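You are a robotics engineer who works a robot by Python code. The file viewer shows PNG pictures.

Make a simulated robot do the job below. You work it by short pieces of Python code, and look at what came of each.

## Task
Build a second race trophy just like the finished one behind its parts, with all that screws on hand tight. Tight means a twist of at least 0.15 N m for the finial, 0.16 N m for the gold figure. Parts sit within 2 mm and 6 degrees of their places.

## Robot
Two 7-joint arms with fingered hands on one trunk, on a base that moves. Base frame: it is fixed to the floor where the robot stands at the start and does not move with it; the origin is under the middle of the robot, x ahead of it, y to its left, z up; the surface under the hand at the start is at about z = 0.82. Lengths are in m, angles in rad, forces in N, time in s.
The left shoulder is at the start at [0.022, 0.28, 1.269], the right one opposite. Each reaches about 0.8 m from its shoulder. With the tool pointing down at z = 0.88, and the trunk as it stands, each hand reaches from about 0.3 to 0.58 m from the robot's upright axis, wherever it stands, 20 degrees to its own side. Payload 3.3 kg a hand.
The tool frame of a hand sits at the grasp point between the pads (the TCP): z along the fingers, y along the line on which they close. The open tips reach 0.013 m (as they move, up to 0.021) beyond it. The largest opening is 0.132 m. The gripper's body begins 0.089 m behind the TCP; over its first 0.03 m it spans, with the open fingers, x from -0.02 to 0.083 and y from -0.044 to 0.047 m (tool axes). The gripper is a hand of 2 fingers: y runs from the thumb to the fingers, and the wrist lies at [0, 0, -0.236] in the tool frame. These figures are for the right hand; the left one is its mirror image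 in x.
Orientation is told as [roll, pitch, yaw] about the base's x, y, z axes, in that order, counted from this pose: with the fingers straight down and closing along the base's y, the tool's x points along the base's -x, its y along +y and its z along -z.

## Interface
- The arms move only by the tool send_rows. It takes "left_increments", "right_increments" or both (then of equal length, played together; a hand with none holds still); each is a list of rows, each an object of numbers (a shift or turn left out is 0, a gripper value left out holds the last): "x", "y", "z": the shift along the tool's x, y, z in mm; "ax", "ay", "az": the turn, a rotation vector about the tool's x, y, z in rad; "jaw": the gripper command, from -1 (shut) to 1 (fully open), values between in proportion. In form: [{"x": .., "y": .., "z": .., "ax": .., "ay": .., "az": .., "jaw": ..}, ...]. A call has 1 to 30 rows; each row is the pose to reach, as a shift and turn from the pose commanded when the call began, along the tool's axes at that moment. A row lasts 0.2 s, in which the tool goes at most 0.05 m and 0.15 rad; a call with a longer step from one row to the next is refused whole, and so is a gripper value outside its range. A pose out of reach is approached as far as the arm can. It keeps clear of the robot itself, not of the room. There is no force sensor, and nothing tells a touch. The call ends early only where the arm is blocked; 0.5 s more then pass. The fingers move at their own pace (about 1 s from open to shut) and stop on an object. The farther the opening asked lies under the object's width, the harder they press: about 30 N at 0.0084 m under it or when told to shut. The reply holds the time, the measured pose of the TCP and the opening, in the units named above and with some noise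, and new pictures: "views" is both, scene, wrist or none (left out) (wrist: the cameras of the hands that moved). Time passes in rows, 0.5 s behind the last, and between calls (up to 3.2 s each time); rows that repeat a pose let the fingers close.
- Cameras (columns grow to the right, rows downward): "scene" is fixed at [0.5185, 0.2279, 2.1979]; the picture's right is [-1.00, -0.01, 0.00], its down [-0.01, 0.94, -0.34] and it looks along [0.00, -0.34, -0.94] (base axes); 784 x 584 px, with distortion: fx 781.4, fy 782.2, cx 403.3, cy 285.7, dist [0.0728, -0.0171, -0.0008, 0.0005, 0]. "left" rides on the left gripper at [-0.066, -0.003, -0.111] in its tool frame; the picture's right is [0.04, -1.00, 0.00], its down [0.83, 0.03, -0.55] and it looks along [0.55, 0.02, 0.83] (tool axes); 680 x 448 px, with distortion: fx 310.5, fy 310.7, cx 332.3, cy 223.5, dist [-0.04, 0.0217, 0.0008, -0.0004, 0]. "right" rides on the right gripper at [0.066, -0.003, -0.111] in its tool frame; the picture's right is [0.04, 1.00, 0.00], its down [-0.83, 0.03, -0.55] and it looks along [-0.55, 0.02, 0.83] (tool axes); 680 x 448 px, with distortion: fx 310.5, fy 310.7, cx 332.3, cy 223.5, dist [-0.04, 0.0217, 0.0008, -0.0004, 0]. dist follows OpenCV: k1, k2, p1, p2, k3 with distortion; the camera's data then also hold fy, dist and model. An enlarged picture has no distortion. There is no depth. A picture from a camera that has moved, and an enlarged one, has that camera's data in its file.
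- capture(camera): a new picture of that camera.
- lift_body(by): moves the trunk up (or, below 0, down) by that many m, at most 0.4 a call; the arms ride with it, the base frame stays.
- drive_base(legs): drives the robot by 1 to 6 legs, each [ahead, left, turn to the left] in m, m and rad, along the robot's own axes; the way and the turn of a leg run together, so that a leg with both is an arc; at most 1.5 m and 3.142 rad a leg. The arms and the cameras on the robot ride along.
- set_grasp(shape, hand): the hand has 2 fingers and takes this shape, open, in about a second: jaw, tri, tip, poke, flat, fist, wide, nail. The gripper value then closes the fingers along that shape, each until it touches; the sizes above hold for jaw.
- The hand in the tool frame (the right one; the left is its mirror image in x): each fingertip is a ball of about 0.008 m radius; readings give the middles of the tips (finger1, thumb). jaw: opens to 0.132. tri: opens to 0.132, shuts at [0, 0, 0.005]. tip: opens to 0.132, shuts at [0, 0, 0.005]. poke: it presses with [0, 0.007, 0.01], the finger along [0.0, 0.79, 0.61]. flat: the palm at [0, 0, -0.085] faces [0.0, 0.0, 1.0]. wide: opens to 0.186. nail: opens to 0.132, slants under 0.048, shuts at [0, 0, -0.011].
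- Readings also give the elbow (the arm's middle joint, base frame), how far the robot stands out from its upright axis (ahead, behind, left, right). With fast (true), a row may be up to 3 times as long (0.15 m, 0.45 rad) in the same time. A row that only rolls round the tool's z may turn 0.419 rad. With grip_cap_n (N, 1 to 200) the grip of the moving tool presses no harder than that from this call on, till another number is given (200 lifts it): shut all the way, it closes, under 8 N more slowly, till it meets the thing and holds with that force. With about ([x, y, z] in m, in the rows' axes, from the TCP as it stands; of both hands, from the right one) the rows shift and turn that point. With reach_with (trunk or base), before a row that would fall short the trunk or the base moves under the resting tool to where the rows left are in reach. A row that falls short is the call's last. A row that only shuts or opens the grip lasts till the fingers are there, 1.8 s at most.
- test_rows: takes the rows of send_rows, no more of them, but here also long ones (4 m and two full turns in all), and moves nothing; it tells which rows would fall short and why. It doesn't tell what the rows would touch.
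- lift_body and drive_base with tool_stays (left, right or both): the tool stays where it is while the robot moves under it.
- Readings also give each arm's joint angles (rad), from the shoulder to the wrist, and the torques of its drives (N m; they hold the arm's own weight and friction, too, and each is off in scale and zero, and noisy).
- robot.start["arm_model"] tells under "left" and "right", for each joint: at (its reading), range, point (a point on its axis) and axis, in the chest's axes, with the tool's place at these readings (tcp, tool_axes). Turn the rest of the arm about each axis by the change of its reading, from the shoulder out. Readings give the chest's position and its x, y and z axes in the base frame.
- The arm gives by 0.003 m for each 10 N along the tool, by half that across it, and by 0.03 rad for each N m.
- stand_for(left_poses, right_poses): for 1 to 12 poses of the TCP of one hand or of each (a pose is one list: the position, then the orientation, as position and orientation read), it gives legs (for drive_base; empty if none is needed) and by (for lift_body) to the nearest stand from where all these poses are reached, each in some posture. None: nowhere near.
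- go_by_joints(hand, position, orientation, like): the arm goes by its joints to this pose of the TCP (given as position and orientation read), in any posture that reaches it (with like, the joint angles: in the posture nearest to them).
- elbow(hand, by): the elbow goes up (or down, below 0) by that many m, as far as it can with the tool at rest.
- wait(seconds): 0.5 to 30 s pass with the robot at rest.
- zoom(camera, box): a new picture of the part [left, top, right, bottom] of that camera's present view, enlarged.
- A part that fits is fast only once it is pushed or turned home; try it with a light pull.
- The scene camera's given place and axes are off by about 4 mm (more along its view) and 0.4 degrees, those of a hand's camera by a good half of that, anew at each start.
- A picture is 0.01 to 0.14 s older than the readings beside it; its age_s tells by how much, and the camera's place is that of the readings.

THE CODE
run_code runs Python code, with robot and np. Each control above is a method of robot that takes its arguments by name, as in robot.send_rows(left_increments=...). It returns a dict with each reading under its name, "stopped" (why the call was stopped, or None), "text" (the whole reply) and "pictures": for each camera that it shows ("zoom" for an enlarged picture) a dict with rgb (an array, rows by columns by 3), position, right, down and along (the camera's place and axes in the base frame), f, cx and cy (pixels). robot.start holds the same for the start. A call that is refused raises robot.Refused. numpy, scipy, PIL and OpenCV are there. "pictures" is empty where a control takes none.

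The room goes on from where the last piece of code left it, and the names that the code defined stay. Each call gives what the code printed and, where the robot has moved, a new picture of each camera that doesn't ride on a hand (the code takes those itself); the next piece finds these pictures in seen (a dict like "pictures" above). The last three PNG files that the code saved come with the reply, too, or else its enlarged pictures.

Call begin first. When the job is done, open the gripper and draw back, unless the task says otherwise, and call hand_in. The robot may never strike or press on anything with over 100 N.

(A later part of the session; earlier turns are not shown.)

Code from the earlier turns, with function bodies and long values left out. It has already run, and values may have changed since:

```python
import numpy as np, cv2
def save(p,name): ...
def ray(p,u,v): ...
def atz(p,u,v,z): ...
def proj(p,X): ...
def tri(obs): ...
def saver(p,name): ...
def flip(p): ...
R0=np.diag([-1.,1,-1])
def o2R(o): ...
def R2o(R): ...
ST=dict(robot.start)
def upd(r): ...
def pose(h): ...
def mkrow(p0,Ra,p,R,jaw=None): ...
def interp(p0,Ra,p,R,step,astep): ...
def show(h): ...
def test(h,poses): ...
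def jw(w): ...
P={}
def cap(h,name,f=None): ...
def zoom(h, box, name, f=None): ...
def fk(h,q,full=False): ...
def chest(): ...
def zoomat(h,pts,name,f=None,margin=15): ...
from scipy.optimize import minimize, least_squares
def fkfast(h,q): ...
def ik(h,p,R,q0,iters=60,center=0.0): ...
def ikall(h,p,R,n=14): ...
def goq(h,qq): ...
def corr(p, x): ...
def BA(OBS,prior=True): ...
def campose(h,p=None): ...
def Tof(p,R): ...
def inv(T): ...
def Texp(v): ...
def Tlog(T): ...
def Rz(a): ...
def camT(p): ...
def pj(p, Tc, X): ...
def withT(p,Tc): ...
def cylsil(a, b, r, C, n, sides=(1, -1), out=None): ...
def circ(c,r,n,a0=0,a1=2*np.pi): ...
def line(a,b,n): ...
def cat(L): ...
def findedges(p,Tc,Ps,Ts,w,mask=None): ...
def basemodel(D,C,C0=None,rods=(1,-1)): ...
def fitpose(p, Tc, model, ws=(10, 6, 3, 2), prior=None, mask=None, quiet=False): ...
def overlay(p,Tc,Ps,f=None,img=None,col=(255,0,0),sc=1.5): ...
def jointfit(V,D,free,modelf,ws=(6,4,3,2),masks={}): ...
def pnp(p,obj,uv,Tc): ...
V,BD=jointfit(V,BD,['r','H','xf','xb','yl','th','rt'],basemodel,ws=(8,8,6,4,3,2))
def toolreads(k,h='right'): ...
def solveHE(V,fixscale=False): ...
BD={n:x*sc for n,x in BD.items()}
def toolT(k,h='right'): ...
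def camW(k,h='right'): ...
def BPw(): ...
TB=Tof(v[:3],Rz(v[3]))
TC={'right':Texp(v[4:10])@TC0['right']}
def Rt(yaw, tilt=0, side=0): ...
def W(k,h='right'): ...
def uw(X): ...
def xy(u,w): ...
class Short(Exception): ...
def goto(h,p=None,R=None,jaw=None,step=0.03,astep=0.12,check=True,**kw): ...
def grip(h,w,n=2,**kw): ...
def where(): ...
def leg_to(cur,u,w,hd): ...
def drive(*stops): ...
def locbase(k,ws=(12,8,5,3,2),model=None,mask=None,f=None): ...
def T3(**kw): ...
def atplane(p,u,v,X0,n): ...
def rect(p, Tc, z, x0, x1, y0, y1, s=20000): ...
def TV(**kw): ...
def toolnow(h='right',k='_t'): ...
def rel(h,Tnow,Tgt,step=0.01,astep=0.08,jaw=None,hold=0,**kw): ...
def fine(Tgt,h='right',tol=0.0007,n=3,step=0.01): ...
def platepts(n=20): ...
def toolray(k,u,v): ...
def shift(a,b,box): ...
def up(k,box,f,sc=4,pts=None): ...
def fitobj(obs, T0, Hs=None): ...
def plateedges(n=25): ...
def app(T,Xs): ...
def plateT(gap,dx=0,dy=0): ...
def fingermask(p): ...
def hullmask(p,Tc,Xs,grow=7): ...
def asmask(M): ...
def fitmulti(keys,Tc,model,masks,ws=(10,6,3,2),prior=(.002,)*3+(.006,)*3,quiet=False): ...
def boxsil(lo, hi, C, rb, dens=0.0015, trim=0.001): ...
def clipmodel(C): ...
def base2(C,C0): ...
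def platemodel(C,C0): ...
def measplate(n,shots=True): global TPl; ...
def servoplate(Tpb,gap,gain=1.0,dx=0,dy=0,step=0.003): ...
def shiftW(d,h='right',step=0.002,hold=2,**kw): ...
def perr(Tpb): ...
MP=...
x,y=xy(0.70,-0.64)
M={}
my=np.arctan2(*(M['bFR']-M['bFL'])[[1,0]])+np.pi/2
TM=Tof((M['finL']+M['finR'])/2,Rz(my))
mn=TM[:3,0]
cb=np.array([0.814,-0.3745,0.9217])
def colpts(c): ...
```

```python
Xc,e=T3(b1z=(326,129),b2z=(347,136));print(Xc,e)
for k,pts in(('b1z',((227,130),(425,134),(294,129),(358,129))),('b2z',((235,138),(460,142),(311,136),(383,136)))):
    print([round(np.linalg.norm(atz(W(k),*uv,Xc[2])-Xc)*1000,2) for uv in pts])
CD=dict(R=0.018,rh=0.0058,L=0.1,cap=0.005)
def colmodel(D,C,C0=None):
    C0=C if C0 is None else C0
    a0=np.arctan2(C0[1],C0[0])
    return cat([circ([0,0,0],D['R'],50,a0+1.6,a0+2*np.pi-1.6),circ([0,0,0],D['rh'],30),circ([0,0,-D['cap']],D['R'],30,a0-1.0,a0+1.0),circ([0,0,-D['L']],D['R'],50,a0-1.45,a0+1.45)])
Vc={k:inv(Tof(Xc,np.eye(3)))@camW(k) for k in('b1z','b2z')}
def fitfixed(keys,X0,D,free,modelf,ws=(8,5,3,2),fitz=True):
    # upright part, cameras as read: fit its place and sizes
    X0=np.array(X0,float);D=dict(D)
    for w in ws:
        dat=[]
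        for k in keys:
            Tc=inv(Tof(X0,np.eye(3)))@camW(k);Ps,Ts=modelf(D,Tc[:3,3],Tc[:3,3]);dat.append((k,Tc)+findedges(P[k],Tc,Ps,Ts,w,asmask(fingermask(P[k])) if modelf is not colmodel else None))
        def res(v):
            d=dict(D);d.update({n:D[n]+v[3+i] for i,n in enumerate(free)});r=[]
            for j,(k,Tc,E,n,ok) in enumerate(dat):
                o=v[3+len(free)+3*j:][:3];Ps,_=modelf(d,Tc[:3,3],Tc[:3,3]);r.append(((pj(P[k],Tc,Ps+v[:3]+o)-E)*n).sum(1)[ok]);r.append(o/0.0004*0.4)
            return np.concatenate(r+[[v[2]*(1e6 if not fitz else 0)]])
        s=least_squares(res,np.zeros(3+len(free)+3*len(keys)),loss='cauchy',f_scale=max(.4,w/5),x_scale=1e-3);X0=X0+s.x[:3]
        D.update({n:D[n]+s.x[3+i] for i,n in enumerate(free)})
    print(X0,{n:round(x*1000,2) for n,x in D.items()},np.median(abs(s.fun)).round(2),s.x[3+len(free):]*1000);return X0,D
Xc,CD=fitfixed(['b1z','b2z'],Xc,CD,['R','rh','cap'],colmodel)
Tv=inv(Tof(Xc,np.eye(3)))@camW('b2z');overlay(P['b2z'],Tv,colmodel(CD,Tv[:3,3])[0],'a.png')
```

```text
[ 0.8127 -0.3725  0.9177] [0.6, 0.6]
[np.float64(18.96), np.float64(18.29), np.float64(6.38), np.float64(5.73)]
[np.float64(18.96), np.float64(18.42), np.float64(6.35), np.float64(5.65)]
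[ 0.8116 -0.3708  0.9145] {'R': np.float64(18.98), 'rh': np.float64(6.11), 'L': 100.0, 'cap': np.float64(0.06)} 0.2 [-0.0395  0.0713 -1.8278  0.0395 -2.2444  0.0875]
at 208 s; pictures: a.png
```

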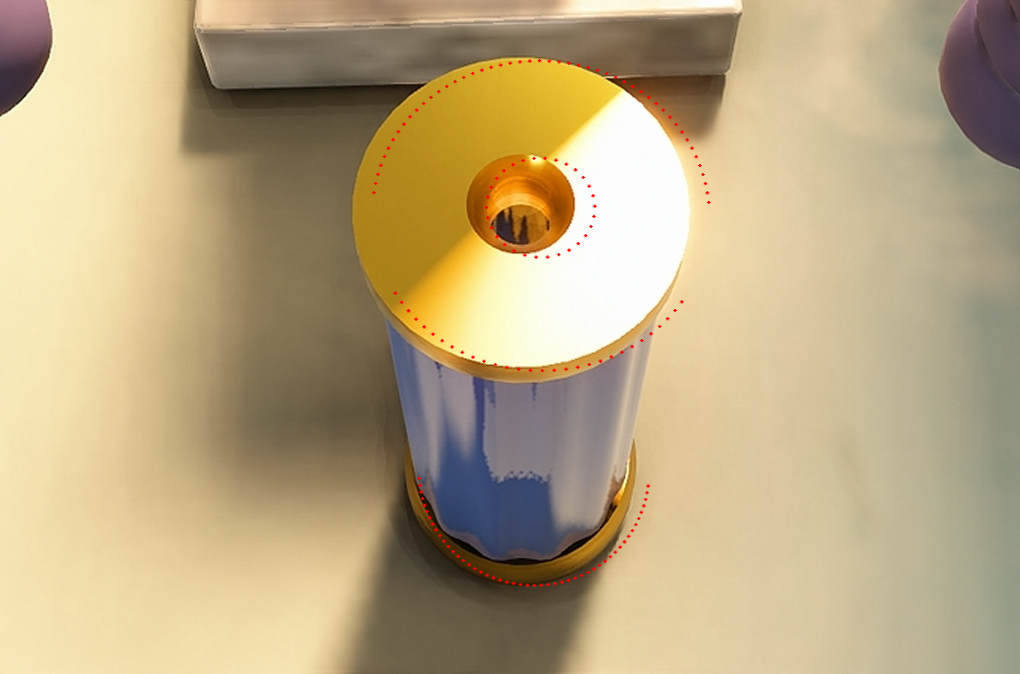

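```python
def fit1(k,X0,D,free,modelf,ws=(10,6,3,2),axes=(0,1),mask=False,Tcam=None):
    X0=np.array(X0,float);D=dict(D);na=len(axes);Tcam=camW(k) if Tcam is None else Tcam
    for w in ws:
        Tc=inv(Tof(X0,np.eye(3)))@Tcam;Ps,Ts=modelf(D,Tc[:3,3],Tc[:3,3]);E,n,ok=findedges(P[k],Tc,Ps,Ts,w,asmask(fingermask(P[k])) if mask else None)
        def res(v):
            d=dict(D);d.update({m:D[m]+v[na+i] for i,m in enumerate(free)});o=np.zeros(3);o[list(axes)]=v[:na]
            return ((pj(P[k],Tc,modelf(d,Tc[:3,3],Tc[:3,3])[0]+o)-E)*n).sum(1)[ok]
        s=least_squares(res,np.zeros(na+len(free)),loss='cauchy',f_scale=max(.4,w/4),x_scale=1e-3);X0[list(axes)]+=s.x[:na]
        D.update({m:D[m]+s.x[na+i] for i,m in enumerate(free)})
    print(k,X0,{m:round(float(x)*1000,2) for m,x in D.items()},'n',ok.sum(),'med',np.median(abs(s.fun)).round(2));return X0,D
for k,uv in(('b1z',(326,129)),('b2z',(347,136))):
    X0=atz(W(k),*uv,0.9217)
    X1,D1=fit1(k,X0,dict(R=0.0182,rh=0.0059,L=0.1,cap=0.004),['R','rh','cap','L'],colmodel)
    Tv=inv(Tof(X1,np.eye(3)))@camW(k);overlay(P[k],Tv,colmodel(D1,Tv[:3,3])[0],'a.png' if k=='b1z' else 'b.png')
```

```text
b1z [ 0.8128 -0.3735  0.9217] {'R': 18.33, 'rh': 5.93, 'L': 99.57, 'cap': 0.08} n 137 med 0.08
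b2z [ 0.815  -0.3724  0.9217] {'R': 18.18, 'rh': 5.86, 'L': 95.8, 'cap': 0.02} n 136 med 0.09
at 208 s; pictures: a.png, b.png
```

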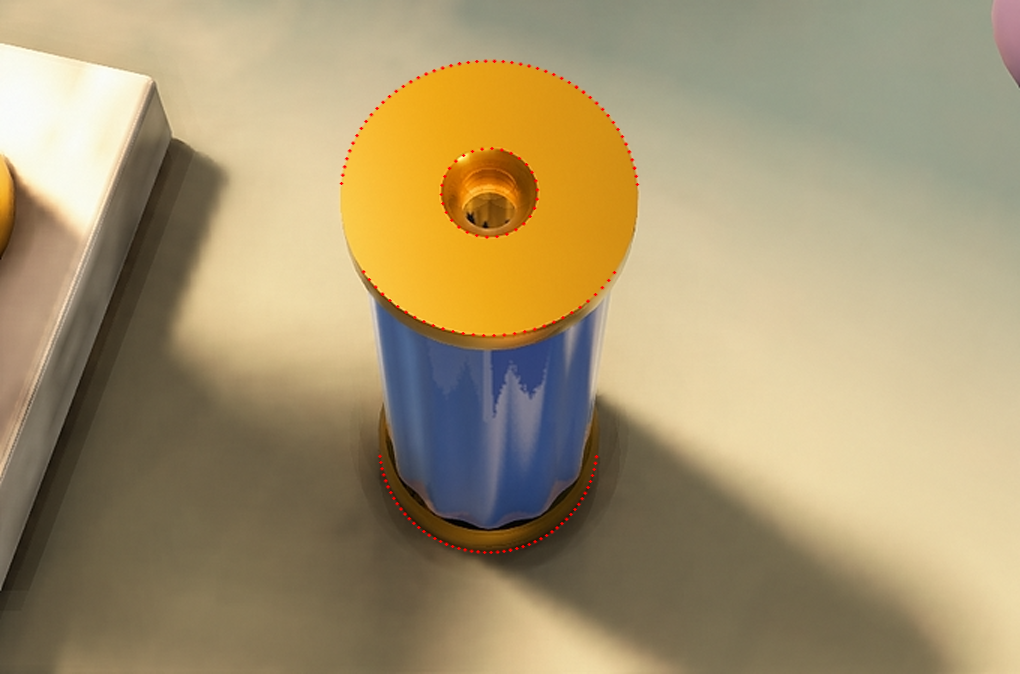

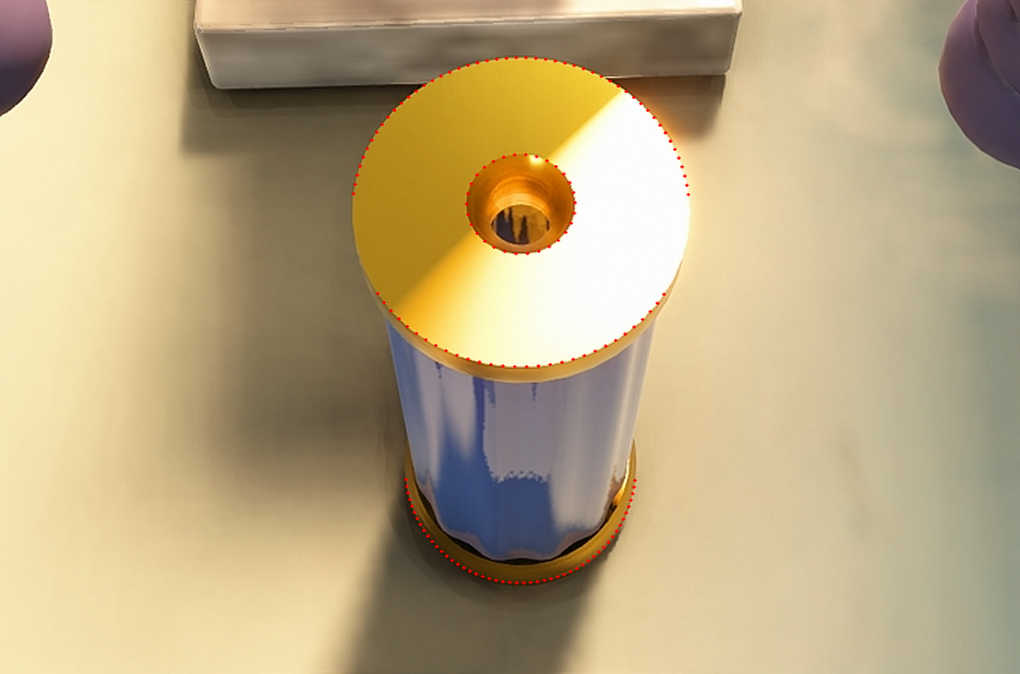

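```python
grip('right',0.058)
Rc=Rt(3.3)
fine(Tof([0.8127,-0.3725,0.945],Rc),n=1)
fine(Tof([0.8127,-0.3725,0.908],Rc),n=2,step=0.008)
zoom('right',[250,150,440,360],'b3z')
X0=np.array([0.8127,-0.3725,0.919])
def colmodel(D,C,C0=None):
    C0=C if C0 is None else C0
    a0=np.arctan2(C0[1],C0[0])
    return cat([circ([0,0,0],D['R'],70),circ([0,0,0],D['rh'],30),circ([0,0,-D['L']],D['R'],50,a0-1.45,a0+1.45)])
for R_ in(0.0185,):
    X1,D1=fit1('b3z',X0,dict(R=R_,rh=0.006,L=0.098),['rh','L'],colmodel,axes=(0,1,2))
    print('in tool',app(inv(toolT('b3z')),X1))
Tv=inv(Tof(X1,np.eye(3)))@camW('b3z');overlay(P['b3z'],Tv,colmodel(D1,Tv[:3,3])[0],'a.png');show('right')
```

```text
grip 0.0566 [[-0.0001, 0.0366, 0.0054], [0.0008, -0.0365, 0.0048]]
fine err mm [ 0.98  0.66 -0.5 ] [ 1.9  6.7 -0.6]
fine err mm [-0.62  0.4   0.22] [ 1.  -3.2  7.9]
b3z [ 0.813  -0.3729  0.9202] {'R': 18.5, 'rh': 5.96, 'L': 99.47} n 127 med 0.09
in tool [[ 0.0007  0.0009 -0.012 ]]
right t 212.2 p [0.8117, -0.3714, 0.909] o [-0.001, -0.003, -2.991] w 0.0575 q [1.707, 0.302, -2.189, 1.187, -1.061, 0.319, -0.557] tq [11.92, -0.62, 3.03, -2.22, 0.03, 0.09, -0.08]
at 212 s; pictures: scene, a.png
```

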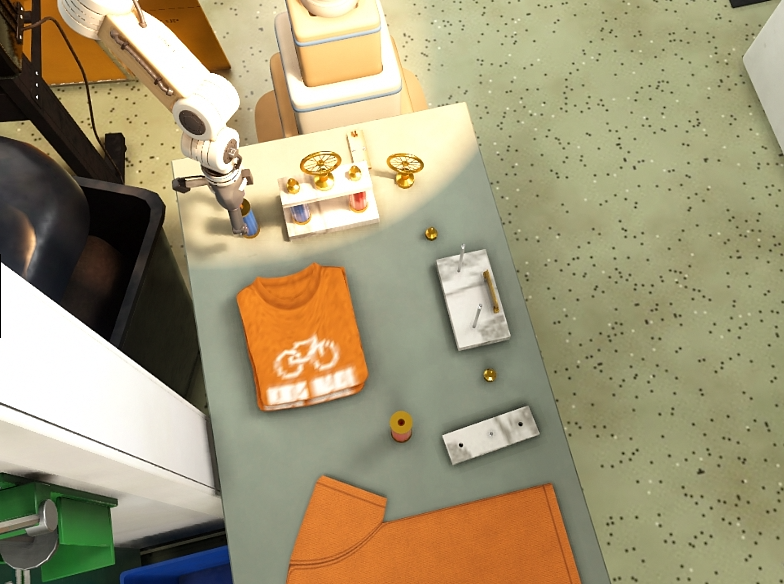

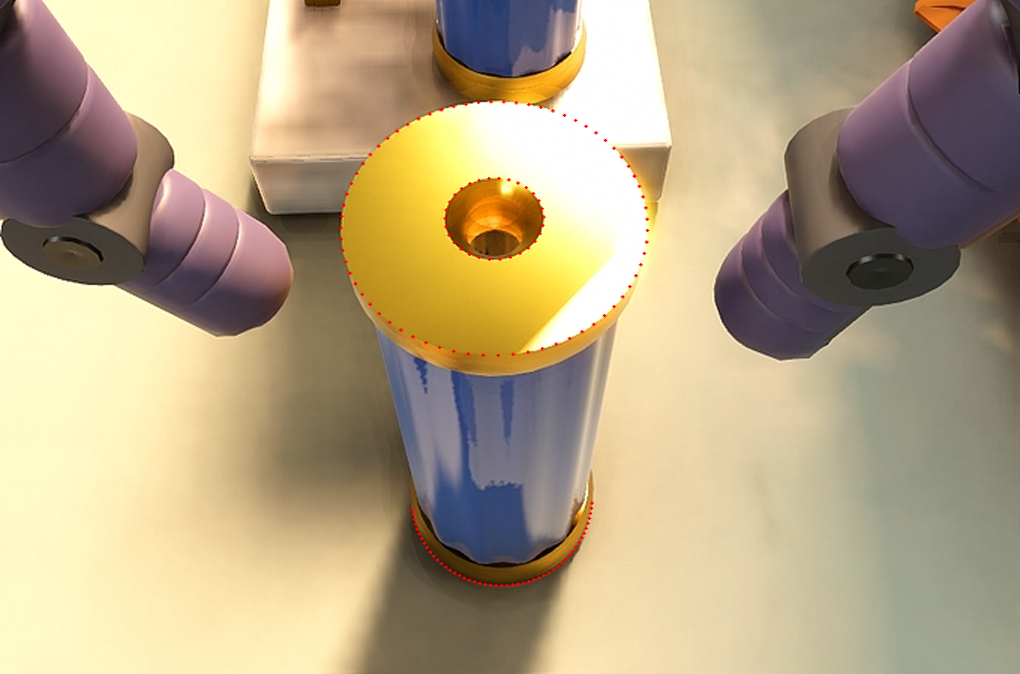

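```python
CD=dict(R=0.0185,rh=0.00596,L=0.0996)
T=toolT('b3z');shiftW(T[:3,:3]@np.array([0.0006,0.0007,0]))
grip('right',0.0,n=3,grip_cap_n=22)
shiftW(np.array([0,0,0.03]),step=0.006);show('right');print(ST['right_fingertips'])
TCol0=Tof([0,0,-0.012],R0)
def meascol(k,T0,f='a.png'):
    p=zoom('right',[250,150,440,360],k)
    Tv=fitmulti([k],inv(T0)@TC['right'],lambda C,C0:colmodel(CD,C),{},ws=(14,10,6,3,2),prior=(.003,)*3+(.05,.05,.001))
    Tn=TC['right']@inv(Tv);print('top in tool',(Tn[:3,3]*1000).round(2),'bottom',(app(Tn,[0,0,-CD['L']])[0]*1000).round(2))
    overlay(p,Tv,colmodel(CD,Tv[:3,3])[0],f);return Tn
TCol=meascol('b4z',TCol0)
```

```text
grip 0.0303 [[0.0001, 0.0244, 0.0046], [0.0003, -0.0207, 0.0057]]
right t 216.4 p [0.8115, -0.3697, 0.9378] o [-0.001, -0.003, -2.991] w 0.0303 q [1.773, 0.319, -2.169, 1.229, -1.112, 0.344, -0.552] tq [11.41, -0.8, 3.16, -2.34, -0.01, 0.05, -0.04]
[[0.0001, 0.0244, 0.0046], [0.0003, -0.0207, 0.0057]]
fit n [124] inl 109 med 0.31 px
top in tool [  1.23   2.33 -11.38] bottom [-1.54  1.79 88.18]
at 216 s; pictures: scene, a.png
```

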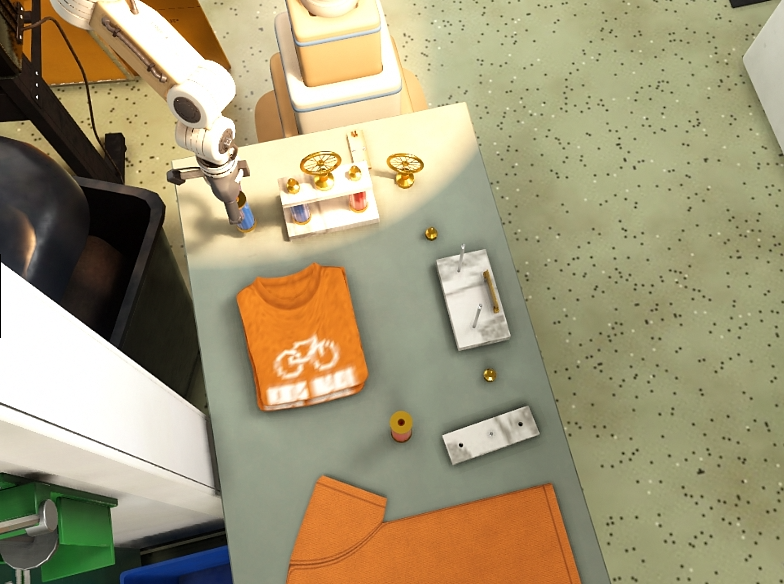

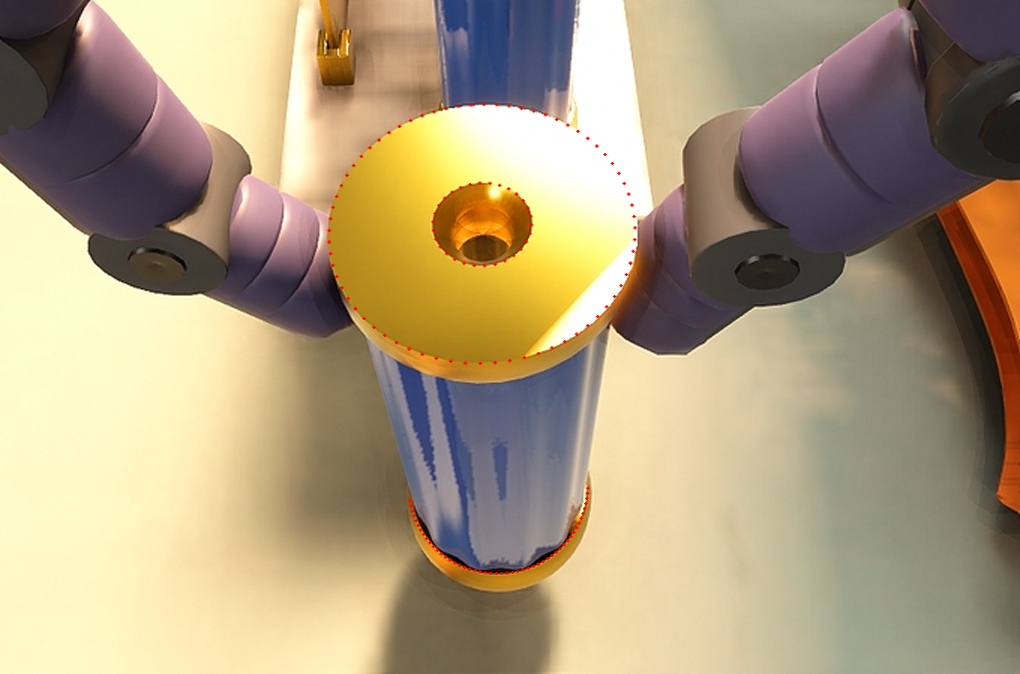

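```python
shiftW(np.array([0,0,0.08]),step=0.015,hold=0)
x,y=xy(0.70,-0.69);goto('right',[x,y,1.13],Rt(2.6),step=0.02,astep=0.08);show('right')
drive((0.45,-1.10,1.805),(0.08,-1.10,1.805),(0.08,-1.19,0.23))
drive((-0.12,-1.19,0.23),(-0.12,-0.10,0.23))
drive((-0.05,-0.10,0.23));show('right')
TCol=meascol('b5z',TCol)
```

```text
right t 220.5 p [0.8428, -0.512, 1.1304] o [0.006, -0.003, 2.608] w 0.0308 q [2.44, 0.578, -2.077, 2.056, -1.244, 0.621, 0.599] tq [7.68, -3.06, 3.12, -3.21, -0.03, 0.14, -0.06]
robot 0.3491 -1.1361 0.216 uw [ 0.0809 -1.1858] chest [0.3565, -1.1315, 1.2725] out [0.388, 0.299, 0.556, 0.488]
robot -0.0927 -0.1128 0.218 uw [-0.116  -0.0887] chest [-0.0844, -0.1106, 1.2723] out [0.388, 0.312, 0.556, 0.488]
robot -0.0214 -0.1066 0.23 uw [-0.0451 -0.0989] chest [-0.0181, -0.1071, 1.2737] out [0.387, 0.305, 0.557, 0.488]
right t 237.2 p [0.3589, -0.2719, 1.1299] o [0.003, -0.001, 1.037] w 0.0303 q [2.44, 0.576, -2.073, 2.061, -1.244, 0.62, 0.604] tq [7.56, -3.09, 3.12, -3.31, 0.03, -0.02, -0.06]
fit n [117] inl 87 med 0.48 px
top in tool [  1.57   1.63 -11.77] bottom [-1.78  1.25 87.77]
at 237 s; pictures: scene, a.png
```

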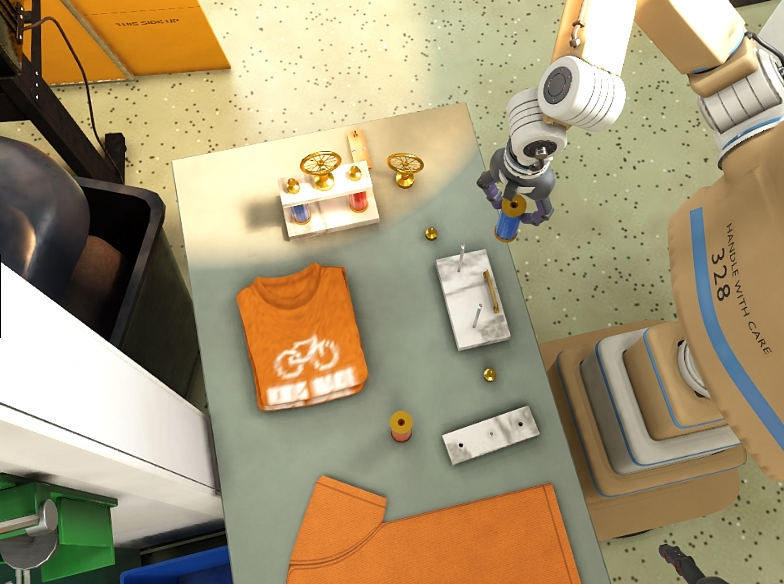

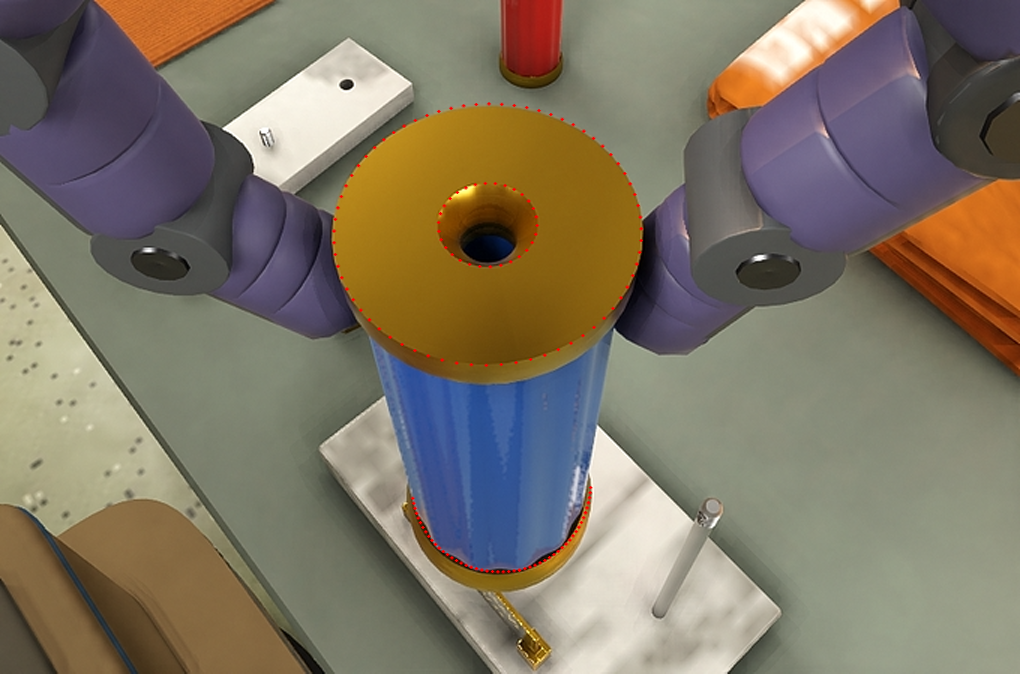

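```python
def meascol(k,T0,f='a.png',shot=True,ws=(6,4,3,2)):
    p=zoom('right',[250,150,440,360],k) if shot else P[k]
    Tv=fitmulti([k],inv(T0)@TC['right'],lambda C,C0:colmodel(CD,C),{},ws=ws,prior=(.003,)*3+(.05,.05,.001))
    Tn=TC['right']@inv(Tv);print('top in tool',(Tn[:3,3]*1000).round(2),'bottom',(app(Tn,[0,0,-CD['L']])[0]*1000).round(2))
    if f: overlay(p,Tv,colmodel(CD,Tv[:3,3])[0],f)
    return Tn
TCol=meascol('b5z',Tof([0.0013,0.0016,-0.0115],R0),shot=False)
def colT(s,zb,yaw=0.0,TCol_=None):
    # tool pose with the column upright on rod s, its lower end zb over the base's top
    Tc_=TCol if TCol_ is None else TCol_
    return TB@Tof([0,s*0.055,zb+CD['L']],Rz(yaw))@inv(Tc_)
G=colT(-1,BD['H']+0.05);print(R2o(G[:3,:3]))
goto('right',G[:3,3],G[:3,:3],step=0.02,astep=0.08);upd(robot.wait(seconds=0.5))
TCol=meascol('b6z',TCol,'b.png');cap('right','b6','c.png')
```

```text
fit n [135] inl 133 med 0.10 px
top in tool [  2.25   1.59 -12.78] bottom [ 2.42  1.4  86.82]
[ 0.0018 -0.0017  0.2308]
fit n [136] inl 135 med 0.08 px
top in tool [  2.38   1.55 -12.84] bottom [ 2.4   1.48 86.76]
at 240 s; pictures: scene, a.png, b.png, c.png
```

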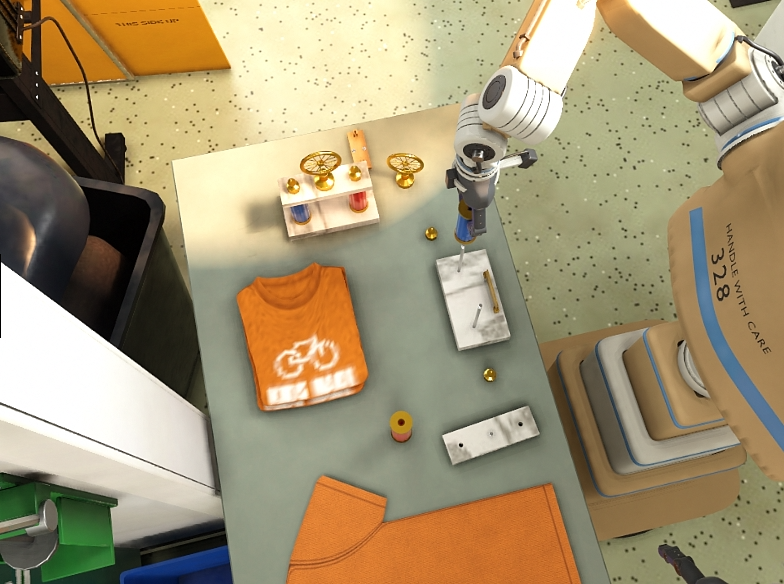

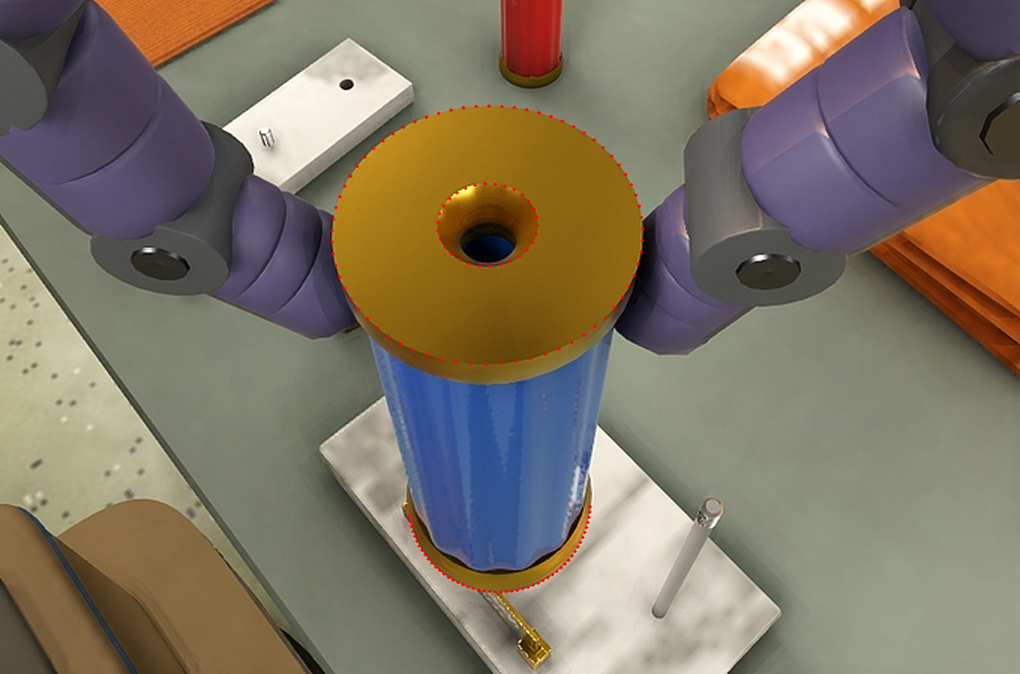

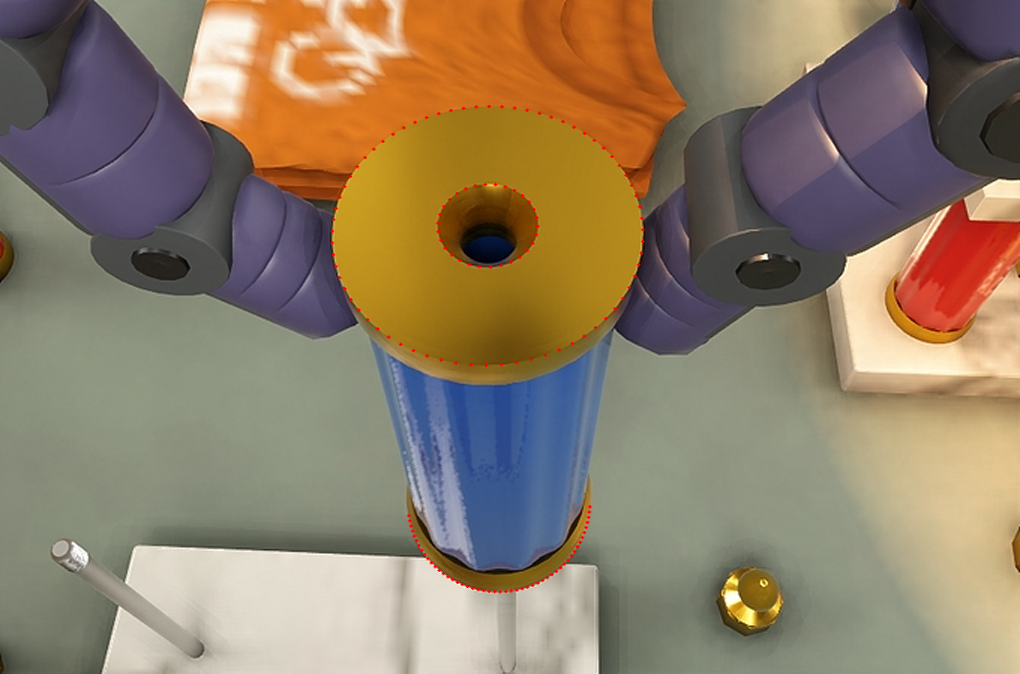

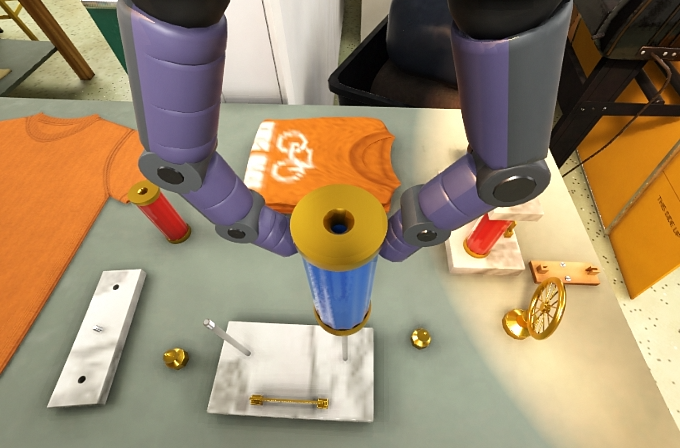

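```python
def colhull(): return np.vstack([circ([0,0,z],CD['R'],24)[0] for z in(0,-CD['L'])])
ONB=[]   # hulls of parts already on the base (base frame)
def seebase(k,held=None,f=None,rods=(1,-1),ws=(10,6,3,2),extra=None):
    p=zoomat('right',BPw(),k,margin=6);Tv0=inv(TB)@camW(k);m=fingermask(p).copy()
    if held is not None: m|=hullmask(p,TC['right'],held)
    for H_ in ONB: m|=hullmask(p,Tv0,H_,11)
    mod=(lambda C,C0:basemodel(BD,C,rods=rods)) if extra is None else (lambda C,C0:cat([basemodel(BD,C,rods=rods),extra(C)]))
    Tv=fitmulti([k],Tv0,mod,{k:m},ws=ws,prior=(.002,)*3+(.003,)*3)
    V[k]=Tv;print('   base shift',(Tlog(inv(TB)@camW(k)@inv(Tv))*1000).round(1))
    if f: overlay(p,Tv,mod(Tv[:3,3],0)[0],f)
    return Tv@inv(TC['right'])   # tool in the base's frame
def colerr(s,k,f=None):
    Tt=seebase(k,app(TCol,colhull()),f);Tc_=Tt@TCol
    top=Tc_[:3,3]-[0,s*.055,0];bot=app(Tc_,[0,0,-CD['L']])[0]-[0,s*.055,0]
    print('top',(top*1000).round(2),'bottom',(bot*1000).round(2));return top,bot
fine(colT(-1,BD['H']+0.006),n=1)
for i in range(3):
    top,bot=colerr(-1,'b7z','a.png')
    if np.hypot(*bot[:2])<0.0005: break
    shiftW(TB[:3,:3]@(np.array([0,0,BD['H']+0.004])-bot)*0.9)
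zoom('scene',[430,200,510,290],'sz','b.png')
```

```text
fine err mm [-0.1   0.08 -1.31] [1.1 1.8 4.8]
fit n [179] inl 175 med 0.07 px
   base shift [-0.6  0.3  0.1 -0.2  1.4  0.4]
top [  0.21  -0.22 229.85] bottom [  0.17  -0.31 130.25]
at 242 s; pictures: scene, a.png, b.png
```

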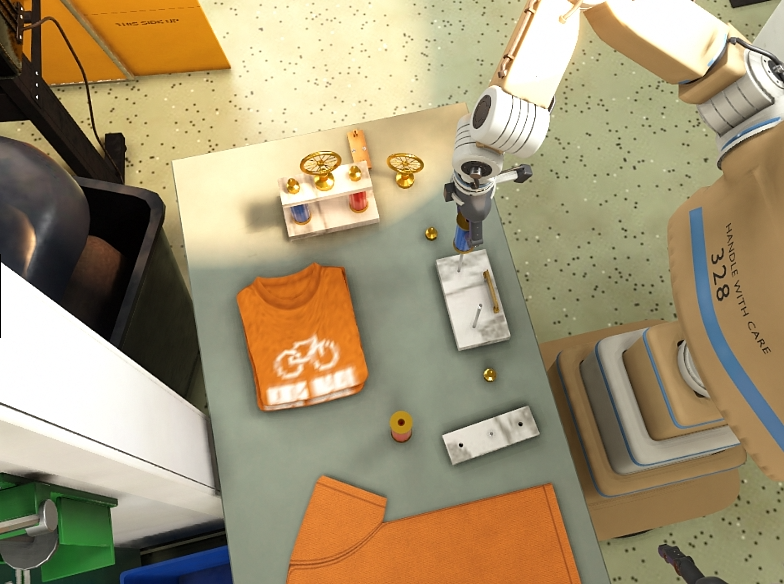

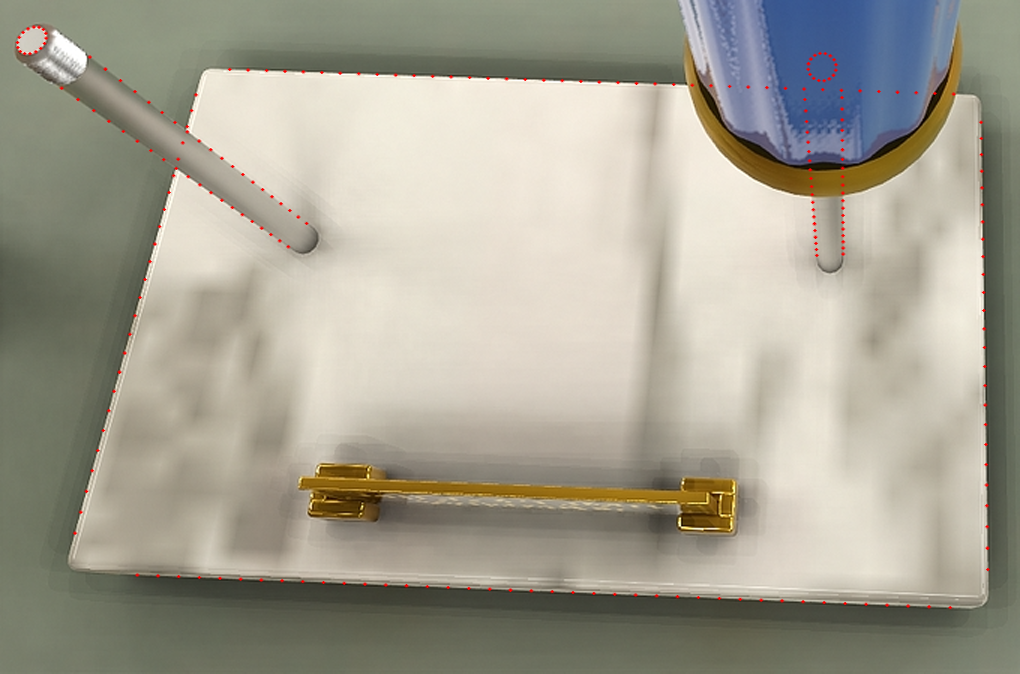

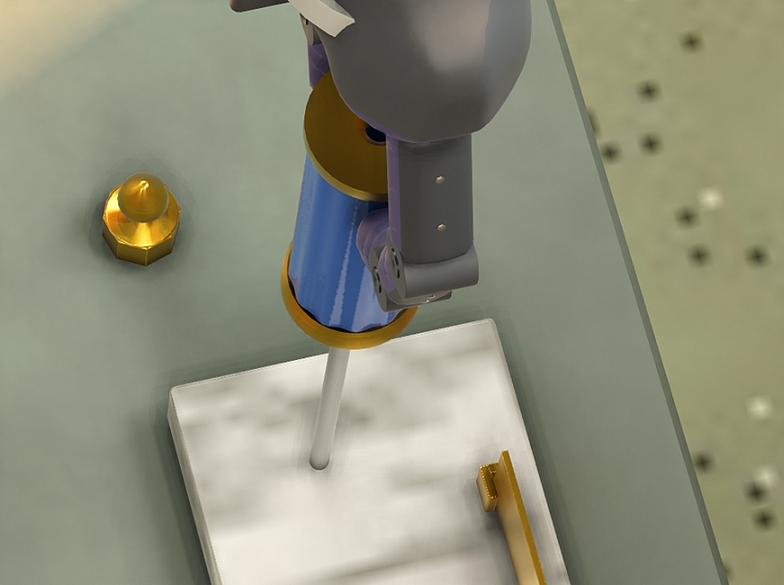

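```python
def lowercol(s,zs,pre):
    global TCol
    top,bot=colerr(s,pre+'z')
    for z in zs:
        ref=top if bot[2]<0.06 else bot
        d=np.array([-ref[0],-ref[1],z-bot[2]]);shiftW(TB[:3,:3]@d,step=0.004 if abs(d[2])>0.03 else 0.002,hold=1)
        Tn=meascol(pre+'h',TCol,'b.png');mv=np.linalg.norm(Tn[:3,3]-TCol[:3,3]);TCol=Tn
        top,bot=colerr(s,pre+'z','a.png');print('tq',ST['right_joint torques'])
        if mv>0.0015 or abs(bot[2]-z)>0.003: print('check',mv);return False
    return True
lowercol(-1,[0.115,0.08,0.04,0.018],'b8')
```

```text
fit n [177] inl 174 med 0.07 px
   base shift [-0.6  0.3  0.1 -0.2  1.4  0.3]
top [  0.22  -0.21 229.84] bottom [  0.18  -0.3  130.24]
fit n [146] inl 145 med 0.08 px
top in tool [  2.46   1.77 -12.88] bottom [ 2.47  1.16 86.72]
fit n [163] inl 160 med 0.07 px
   base shift [-0.4 -0.8 -0.2 -0.6  1.1  2. ]
top [ -0.48   0.18 215.32] bottom [ -0.51  -0.45 115.72]
tq [9.37, -1.28, 3.62, -2.03, 0.06, -0.08, -0.06]
fit n [142] inl 142 med 0.08 px
top in tool [  2.5    1.78 -12.88] bottom [ 2.52  1.13 86.72]
fit n [158] inl 158 med 0.06 px
   base shift [-0.5  0.2  0.2 -0.   0.9  0.2]
top [ -0.57   0.37 180.43] bottom [-0.63 -0.32 80.83]
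tq [9.49, -1.2, 3.68, -1.74, 0.07, -0.1, -0.02]
fit n [140] inl 140 med 0.08 px
top in tool [  2.55   1.79 -12.83] bottom [ 2.49  1.16 86.77]
fit n [148] inl 148 med 0.06 px
   base shift [-0.1  0.4 -0.2 -0.2  1.2  1.9]
top [  0.75   0.2  140.09] bottom [ 0.75 -0.46 40.49]
tq [9.71, -1.79, 3.64, -1.48, 0.07, -0.08, -0.04]
fit n [134] inl 131 med 0.08 px
top in tool [  2.71   1.66 -12.8 ] bottom [ 2.53  0.95 86.79]
fit n [162] inl 160 med 0.06 px
   base shift [-0.3 -0.4 -0.3 -0.8  1.7  0.3]
top [ -0.16   0.27 116.18] bottom [ 0.03 -0.43 16.58]
tq [9.95, -0.5, 3.65, -1.2, 0.08, -0.08, -0.05]
at 251 s; pictures: scene, b.png, a.png
```

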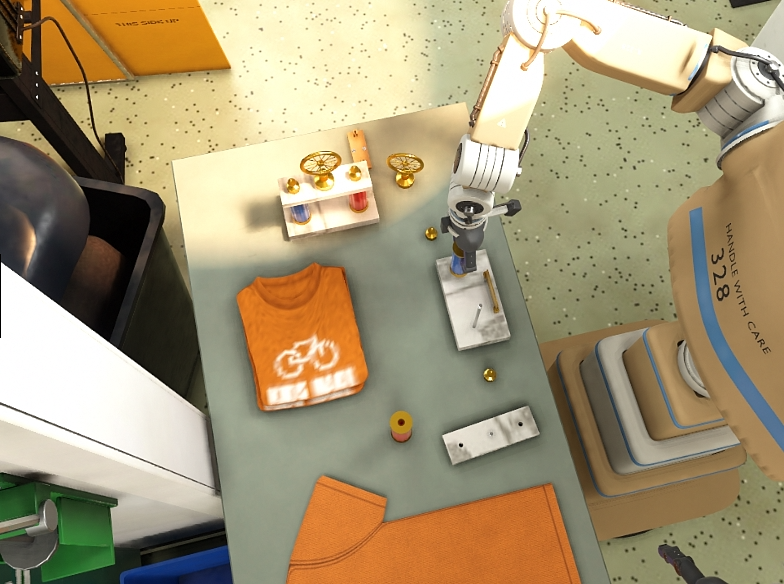

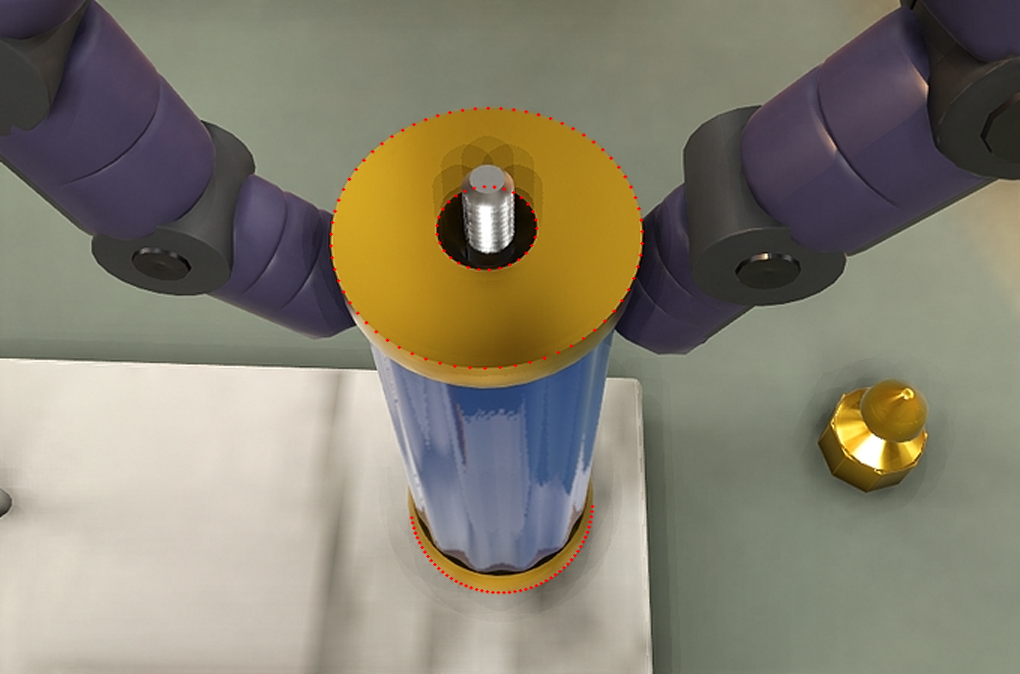

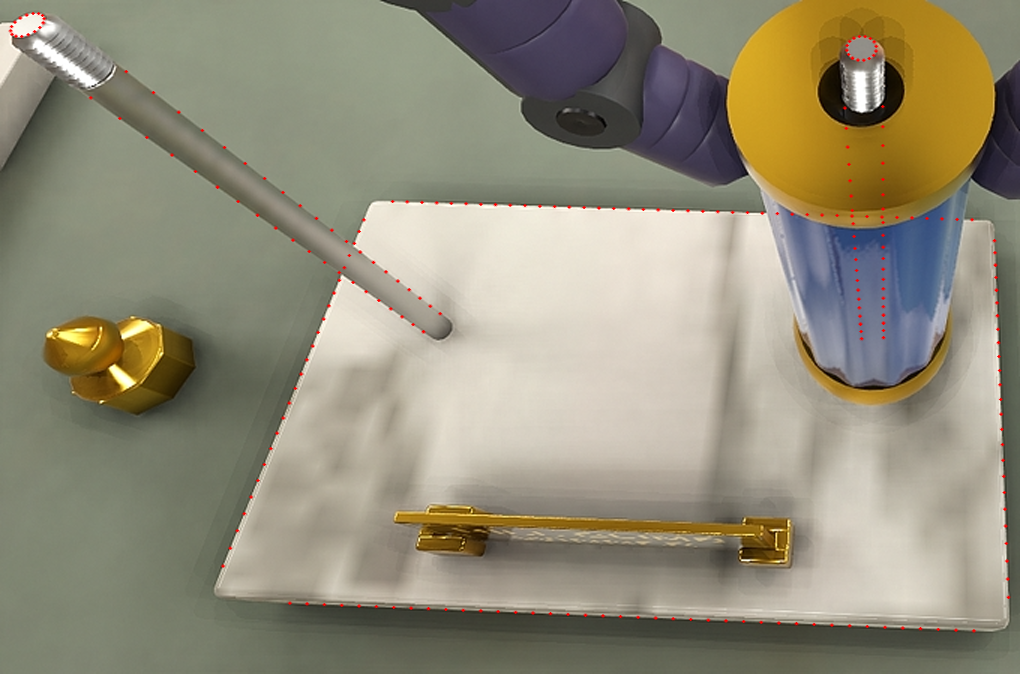

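```python
lowercol(-1,[-0.0005],'b9')
grip('right',0.055,n=2)
shiftW(np.array([0,0,0.12]),step=0.015,hold=0)
def cylhull(c,r,z0,z1): return np.vstack([circ([c[0],c[1],z],r,24)[0] for z in(z0,z1)])
ONB=[cylhull([0,-0.055],0.019,0,0.1)]
goto('right',[0.37,-0.22,1.08],Rt(0.23))
drive((-0.04,0.055,0.23),(0.035,0.055,0.23))
cr=np.array([0.523,0.005,0.9205])
goto('right',[0.50,0.0,1.02],Rt(0.23));upd(robot.wait(seconds=0.5));zoomat('right',colpts(cr),'r1z','a.png',10);cap('right','r1','b.png');show('right')
```

```text
fit n [162] inl 160 med 0.06 px
   base shift [-0.3 -0.4 -0.3 -0.8  1.7  0.3]
top [ -0.16   0.27 116.18] bottom [ 0.03 -0.43 16.58]
fit n [135] inl 132 med 0.09 px
top in tool [  2.79   1.64 -13.  ] bottom [ 2.97  0.94 86.6 ]
fit n [153] inl 153 med 0.06 px
   base shift [-0.2 -0.4  1.  -0.5  1.3  1.2]
top [  0.69   0.7  100.41] bottom [ 0.51 -0.02  0.81]
tq [9.96, -1.37, 3.78, -0.9, 0.11, -0.02, -0.02]
grip 0.0558 [[0.0004, 0.0357, 0.0049], [-0.0004, -0.0362, 0.0054]]
robot 0.0189 0.0592 0.233 uw [0.0319 0.0533] chest [0.026, 0.0617, 1.2732] out [0.4, 0.31, 0.557, 0.445]
right t 262.1 p [0.4992, 0.0011, 1.0218] o [-0.001, 0.001, 0.228] w 0.0558 q [1.995, 0.171, -2.121, 1.382, -1.176, 0.485, 1.203] tq [11.29, 1.72, 3.33, -2.28, 0.01, -0.06, -0.03]
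at 262 s; pictures: scene, a.png, b.png
```

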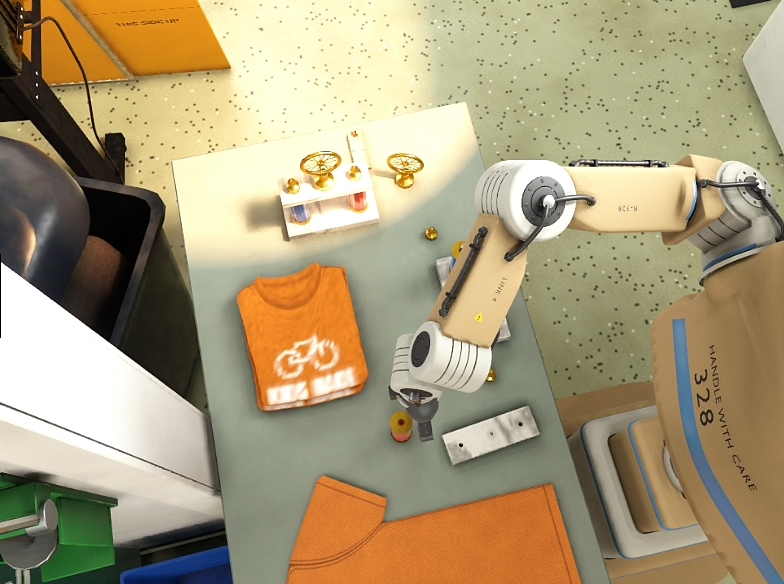

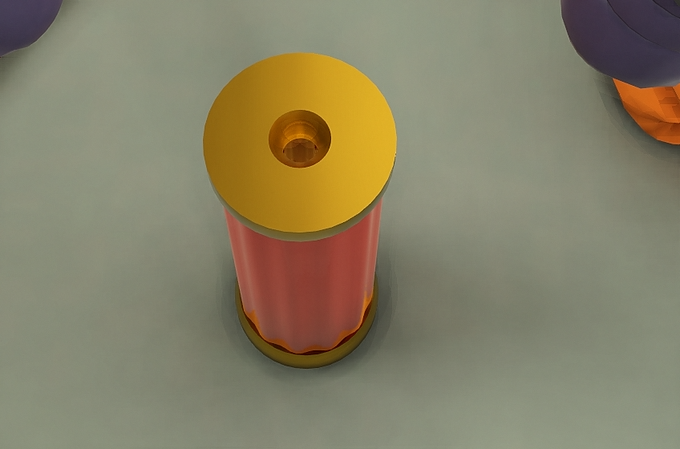

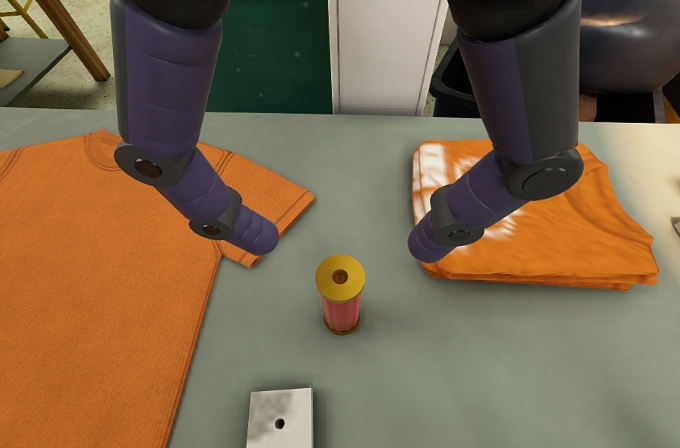

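```python
X0=atz(W('r1z'),300,139,0.9212)
X1,_=fit1('r1z',X0,CD,[],colmodel,axes=(0,1,2),ws=(6,3,2))
Rc=Rt(0.23)
fine(Tof([X1[0],X1[1],0.945],Rc),n=1,step=0.015)
fine(Tof([X1[0],X1[1],0.9085],Rc),n=1,step=0.008)
zoom('right',[250,150,440,360],'r3z')
X2,_=fit1('r3z',X1,CD,[],colmodel,axes=(0,1,2),ws=(10,6,3,2));e=app(inv(toolT('r3z')),X2)[0];print('in tool',e)
Tv=inv(Tof(X2,np.eye(3)))@camW('r3z');overlay(P['r3z'],Tv,colmodel(CD,Tv[:3,3])[0],'a.png');show('right')
```

```text
r1z [0.5224 0.0116 0.9196] {'R': 18.5, 'rh': 5.96, 'L': 99.6} n 139 med 0.15
fine err mm [ 1.58 -2.79 -0.36] [-0.5  0.1  1. ]
fine err mm [-1.08  0.51 -0.92] [-0.6  0.2  2.4]
r3z [0.5223 0.0108 0.9196] {'R': 18.5, 'rh': 5.96, 'L': 99.6} n 139 med 0.13
in tool [-0.0006 -0.0015 -0.012 ]
right t 265.5 p [0.5214, 0.0118, 0.9086] o [0.001, 0.0, 0.227] w 0.0558 q [1.709, 0.056, -2.224, 1.087, -1.035, 0.398, 1.108] tq [11.4, 0.04, 2.81, -2.59, 0.06, 0.01, -0.06]
at 266 s; pictures: scene, a.png
```

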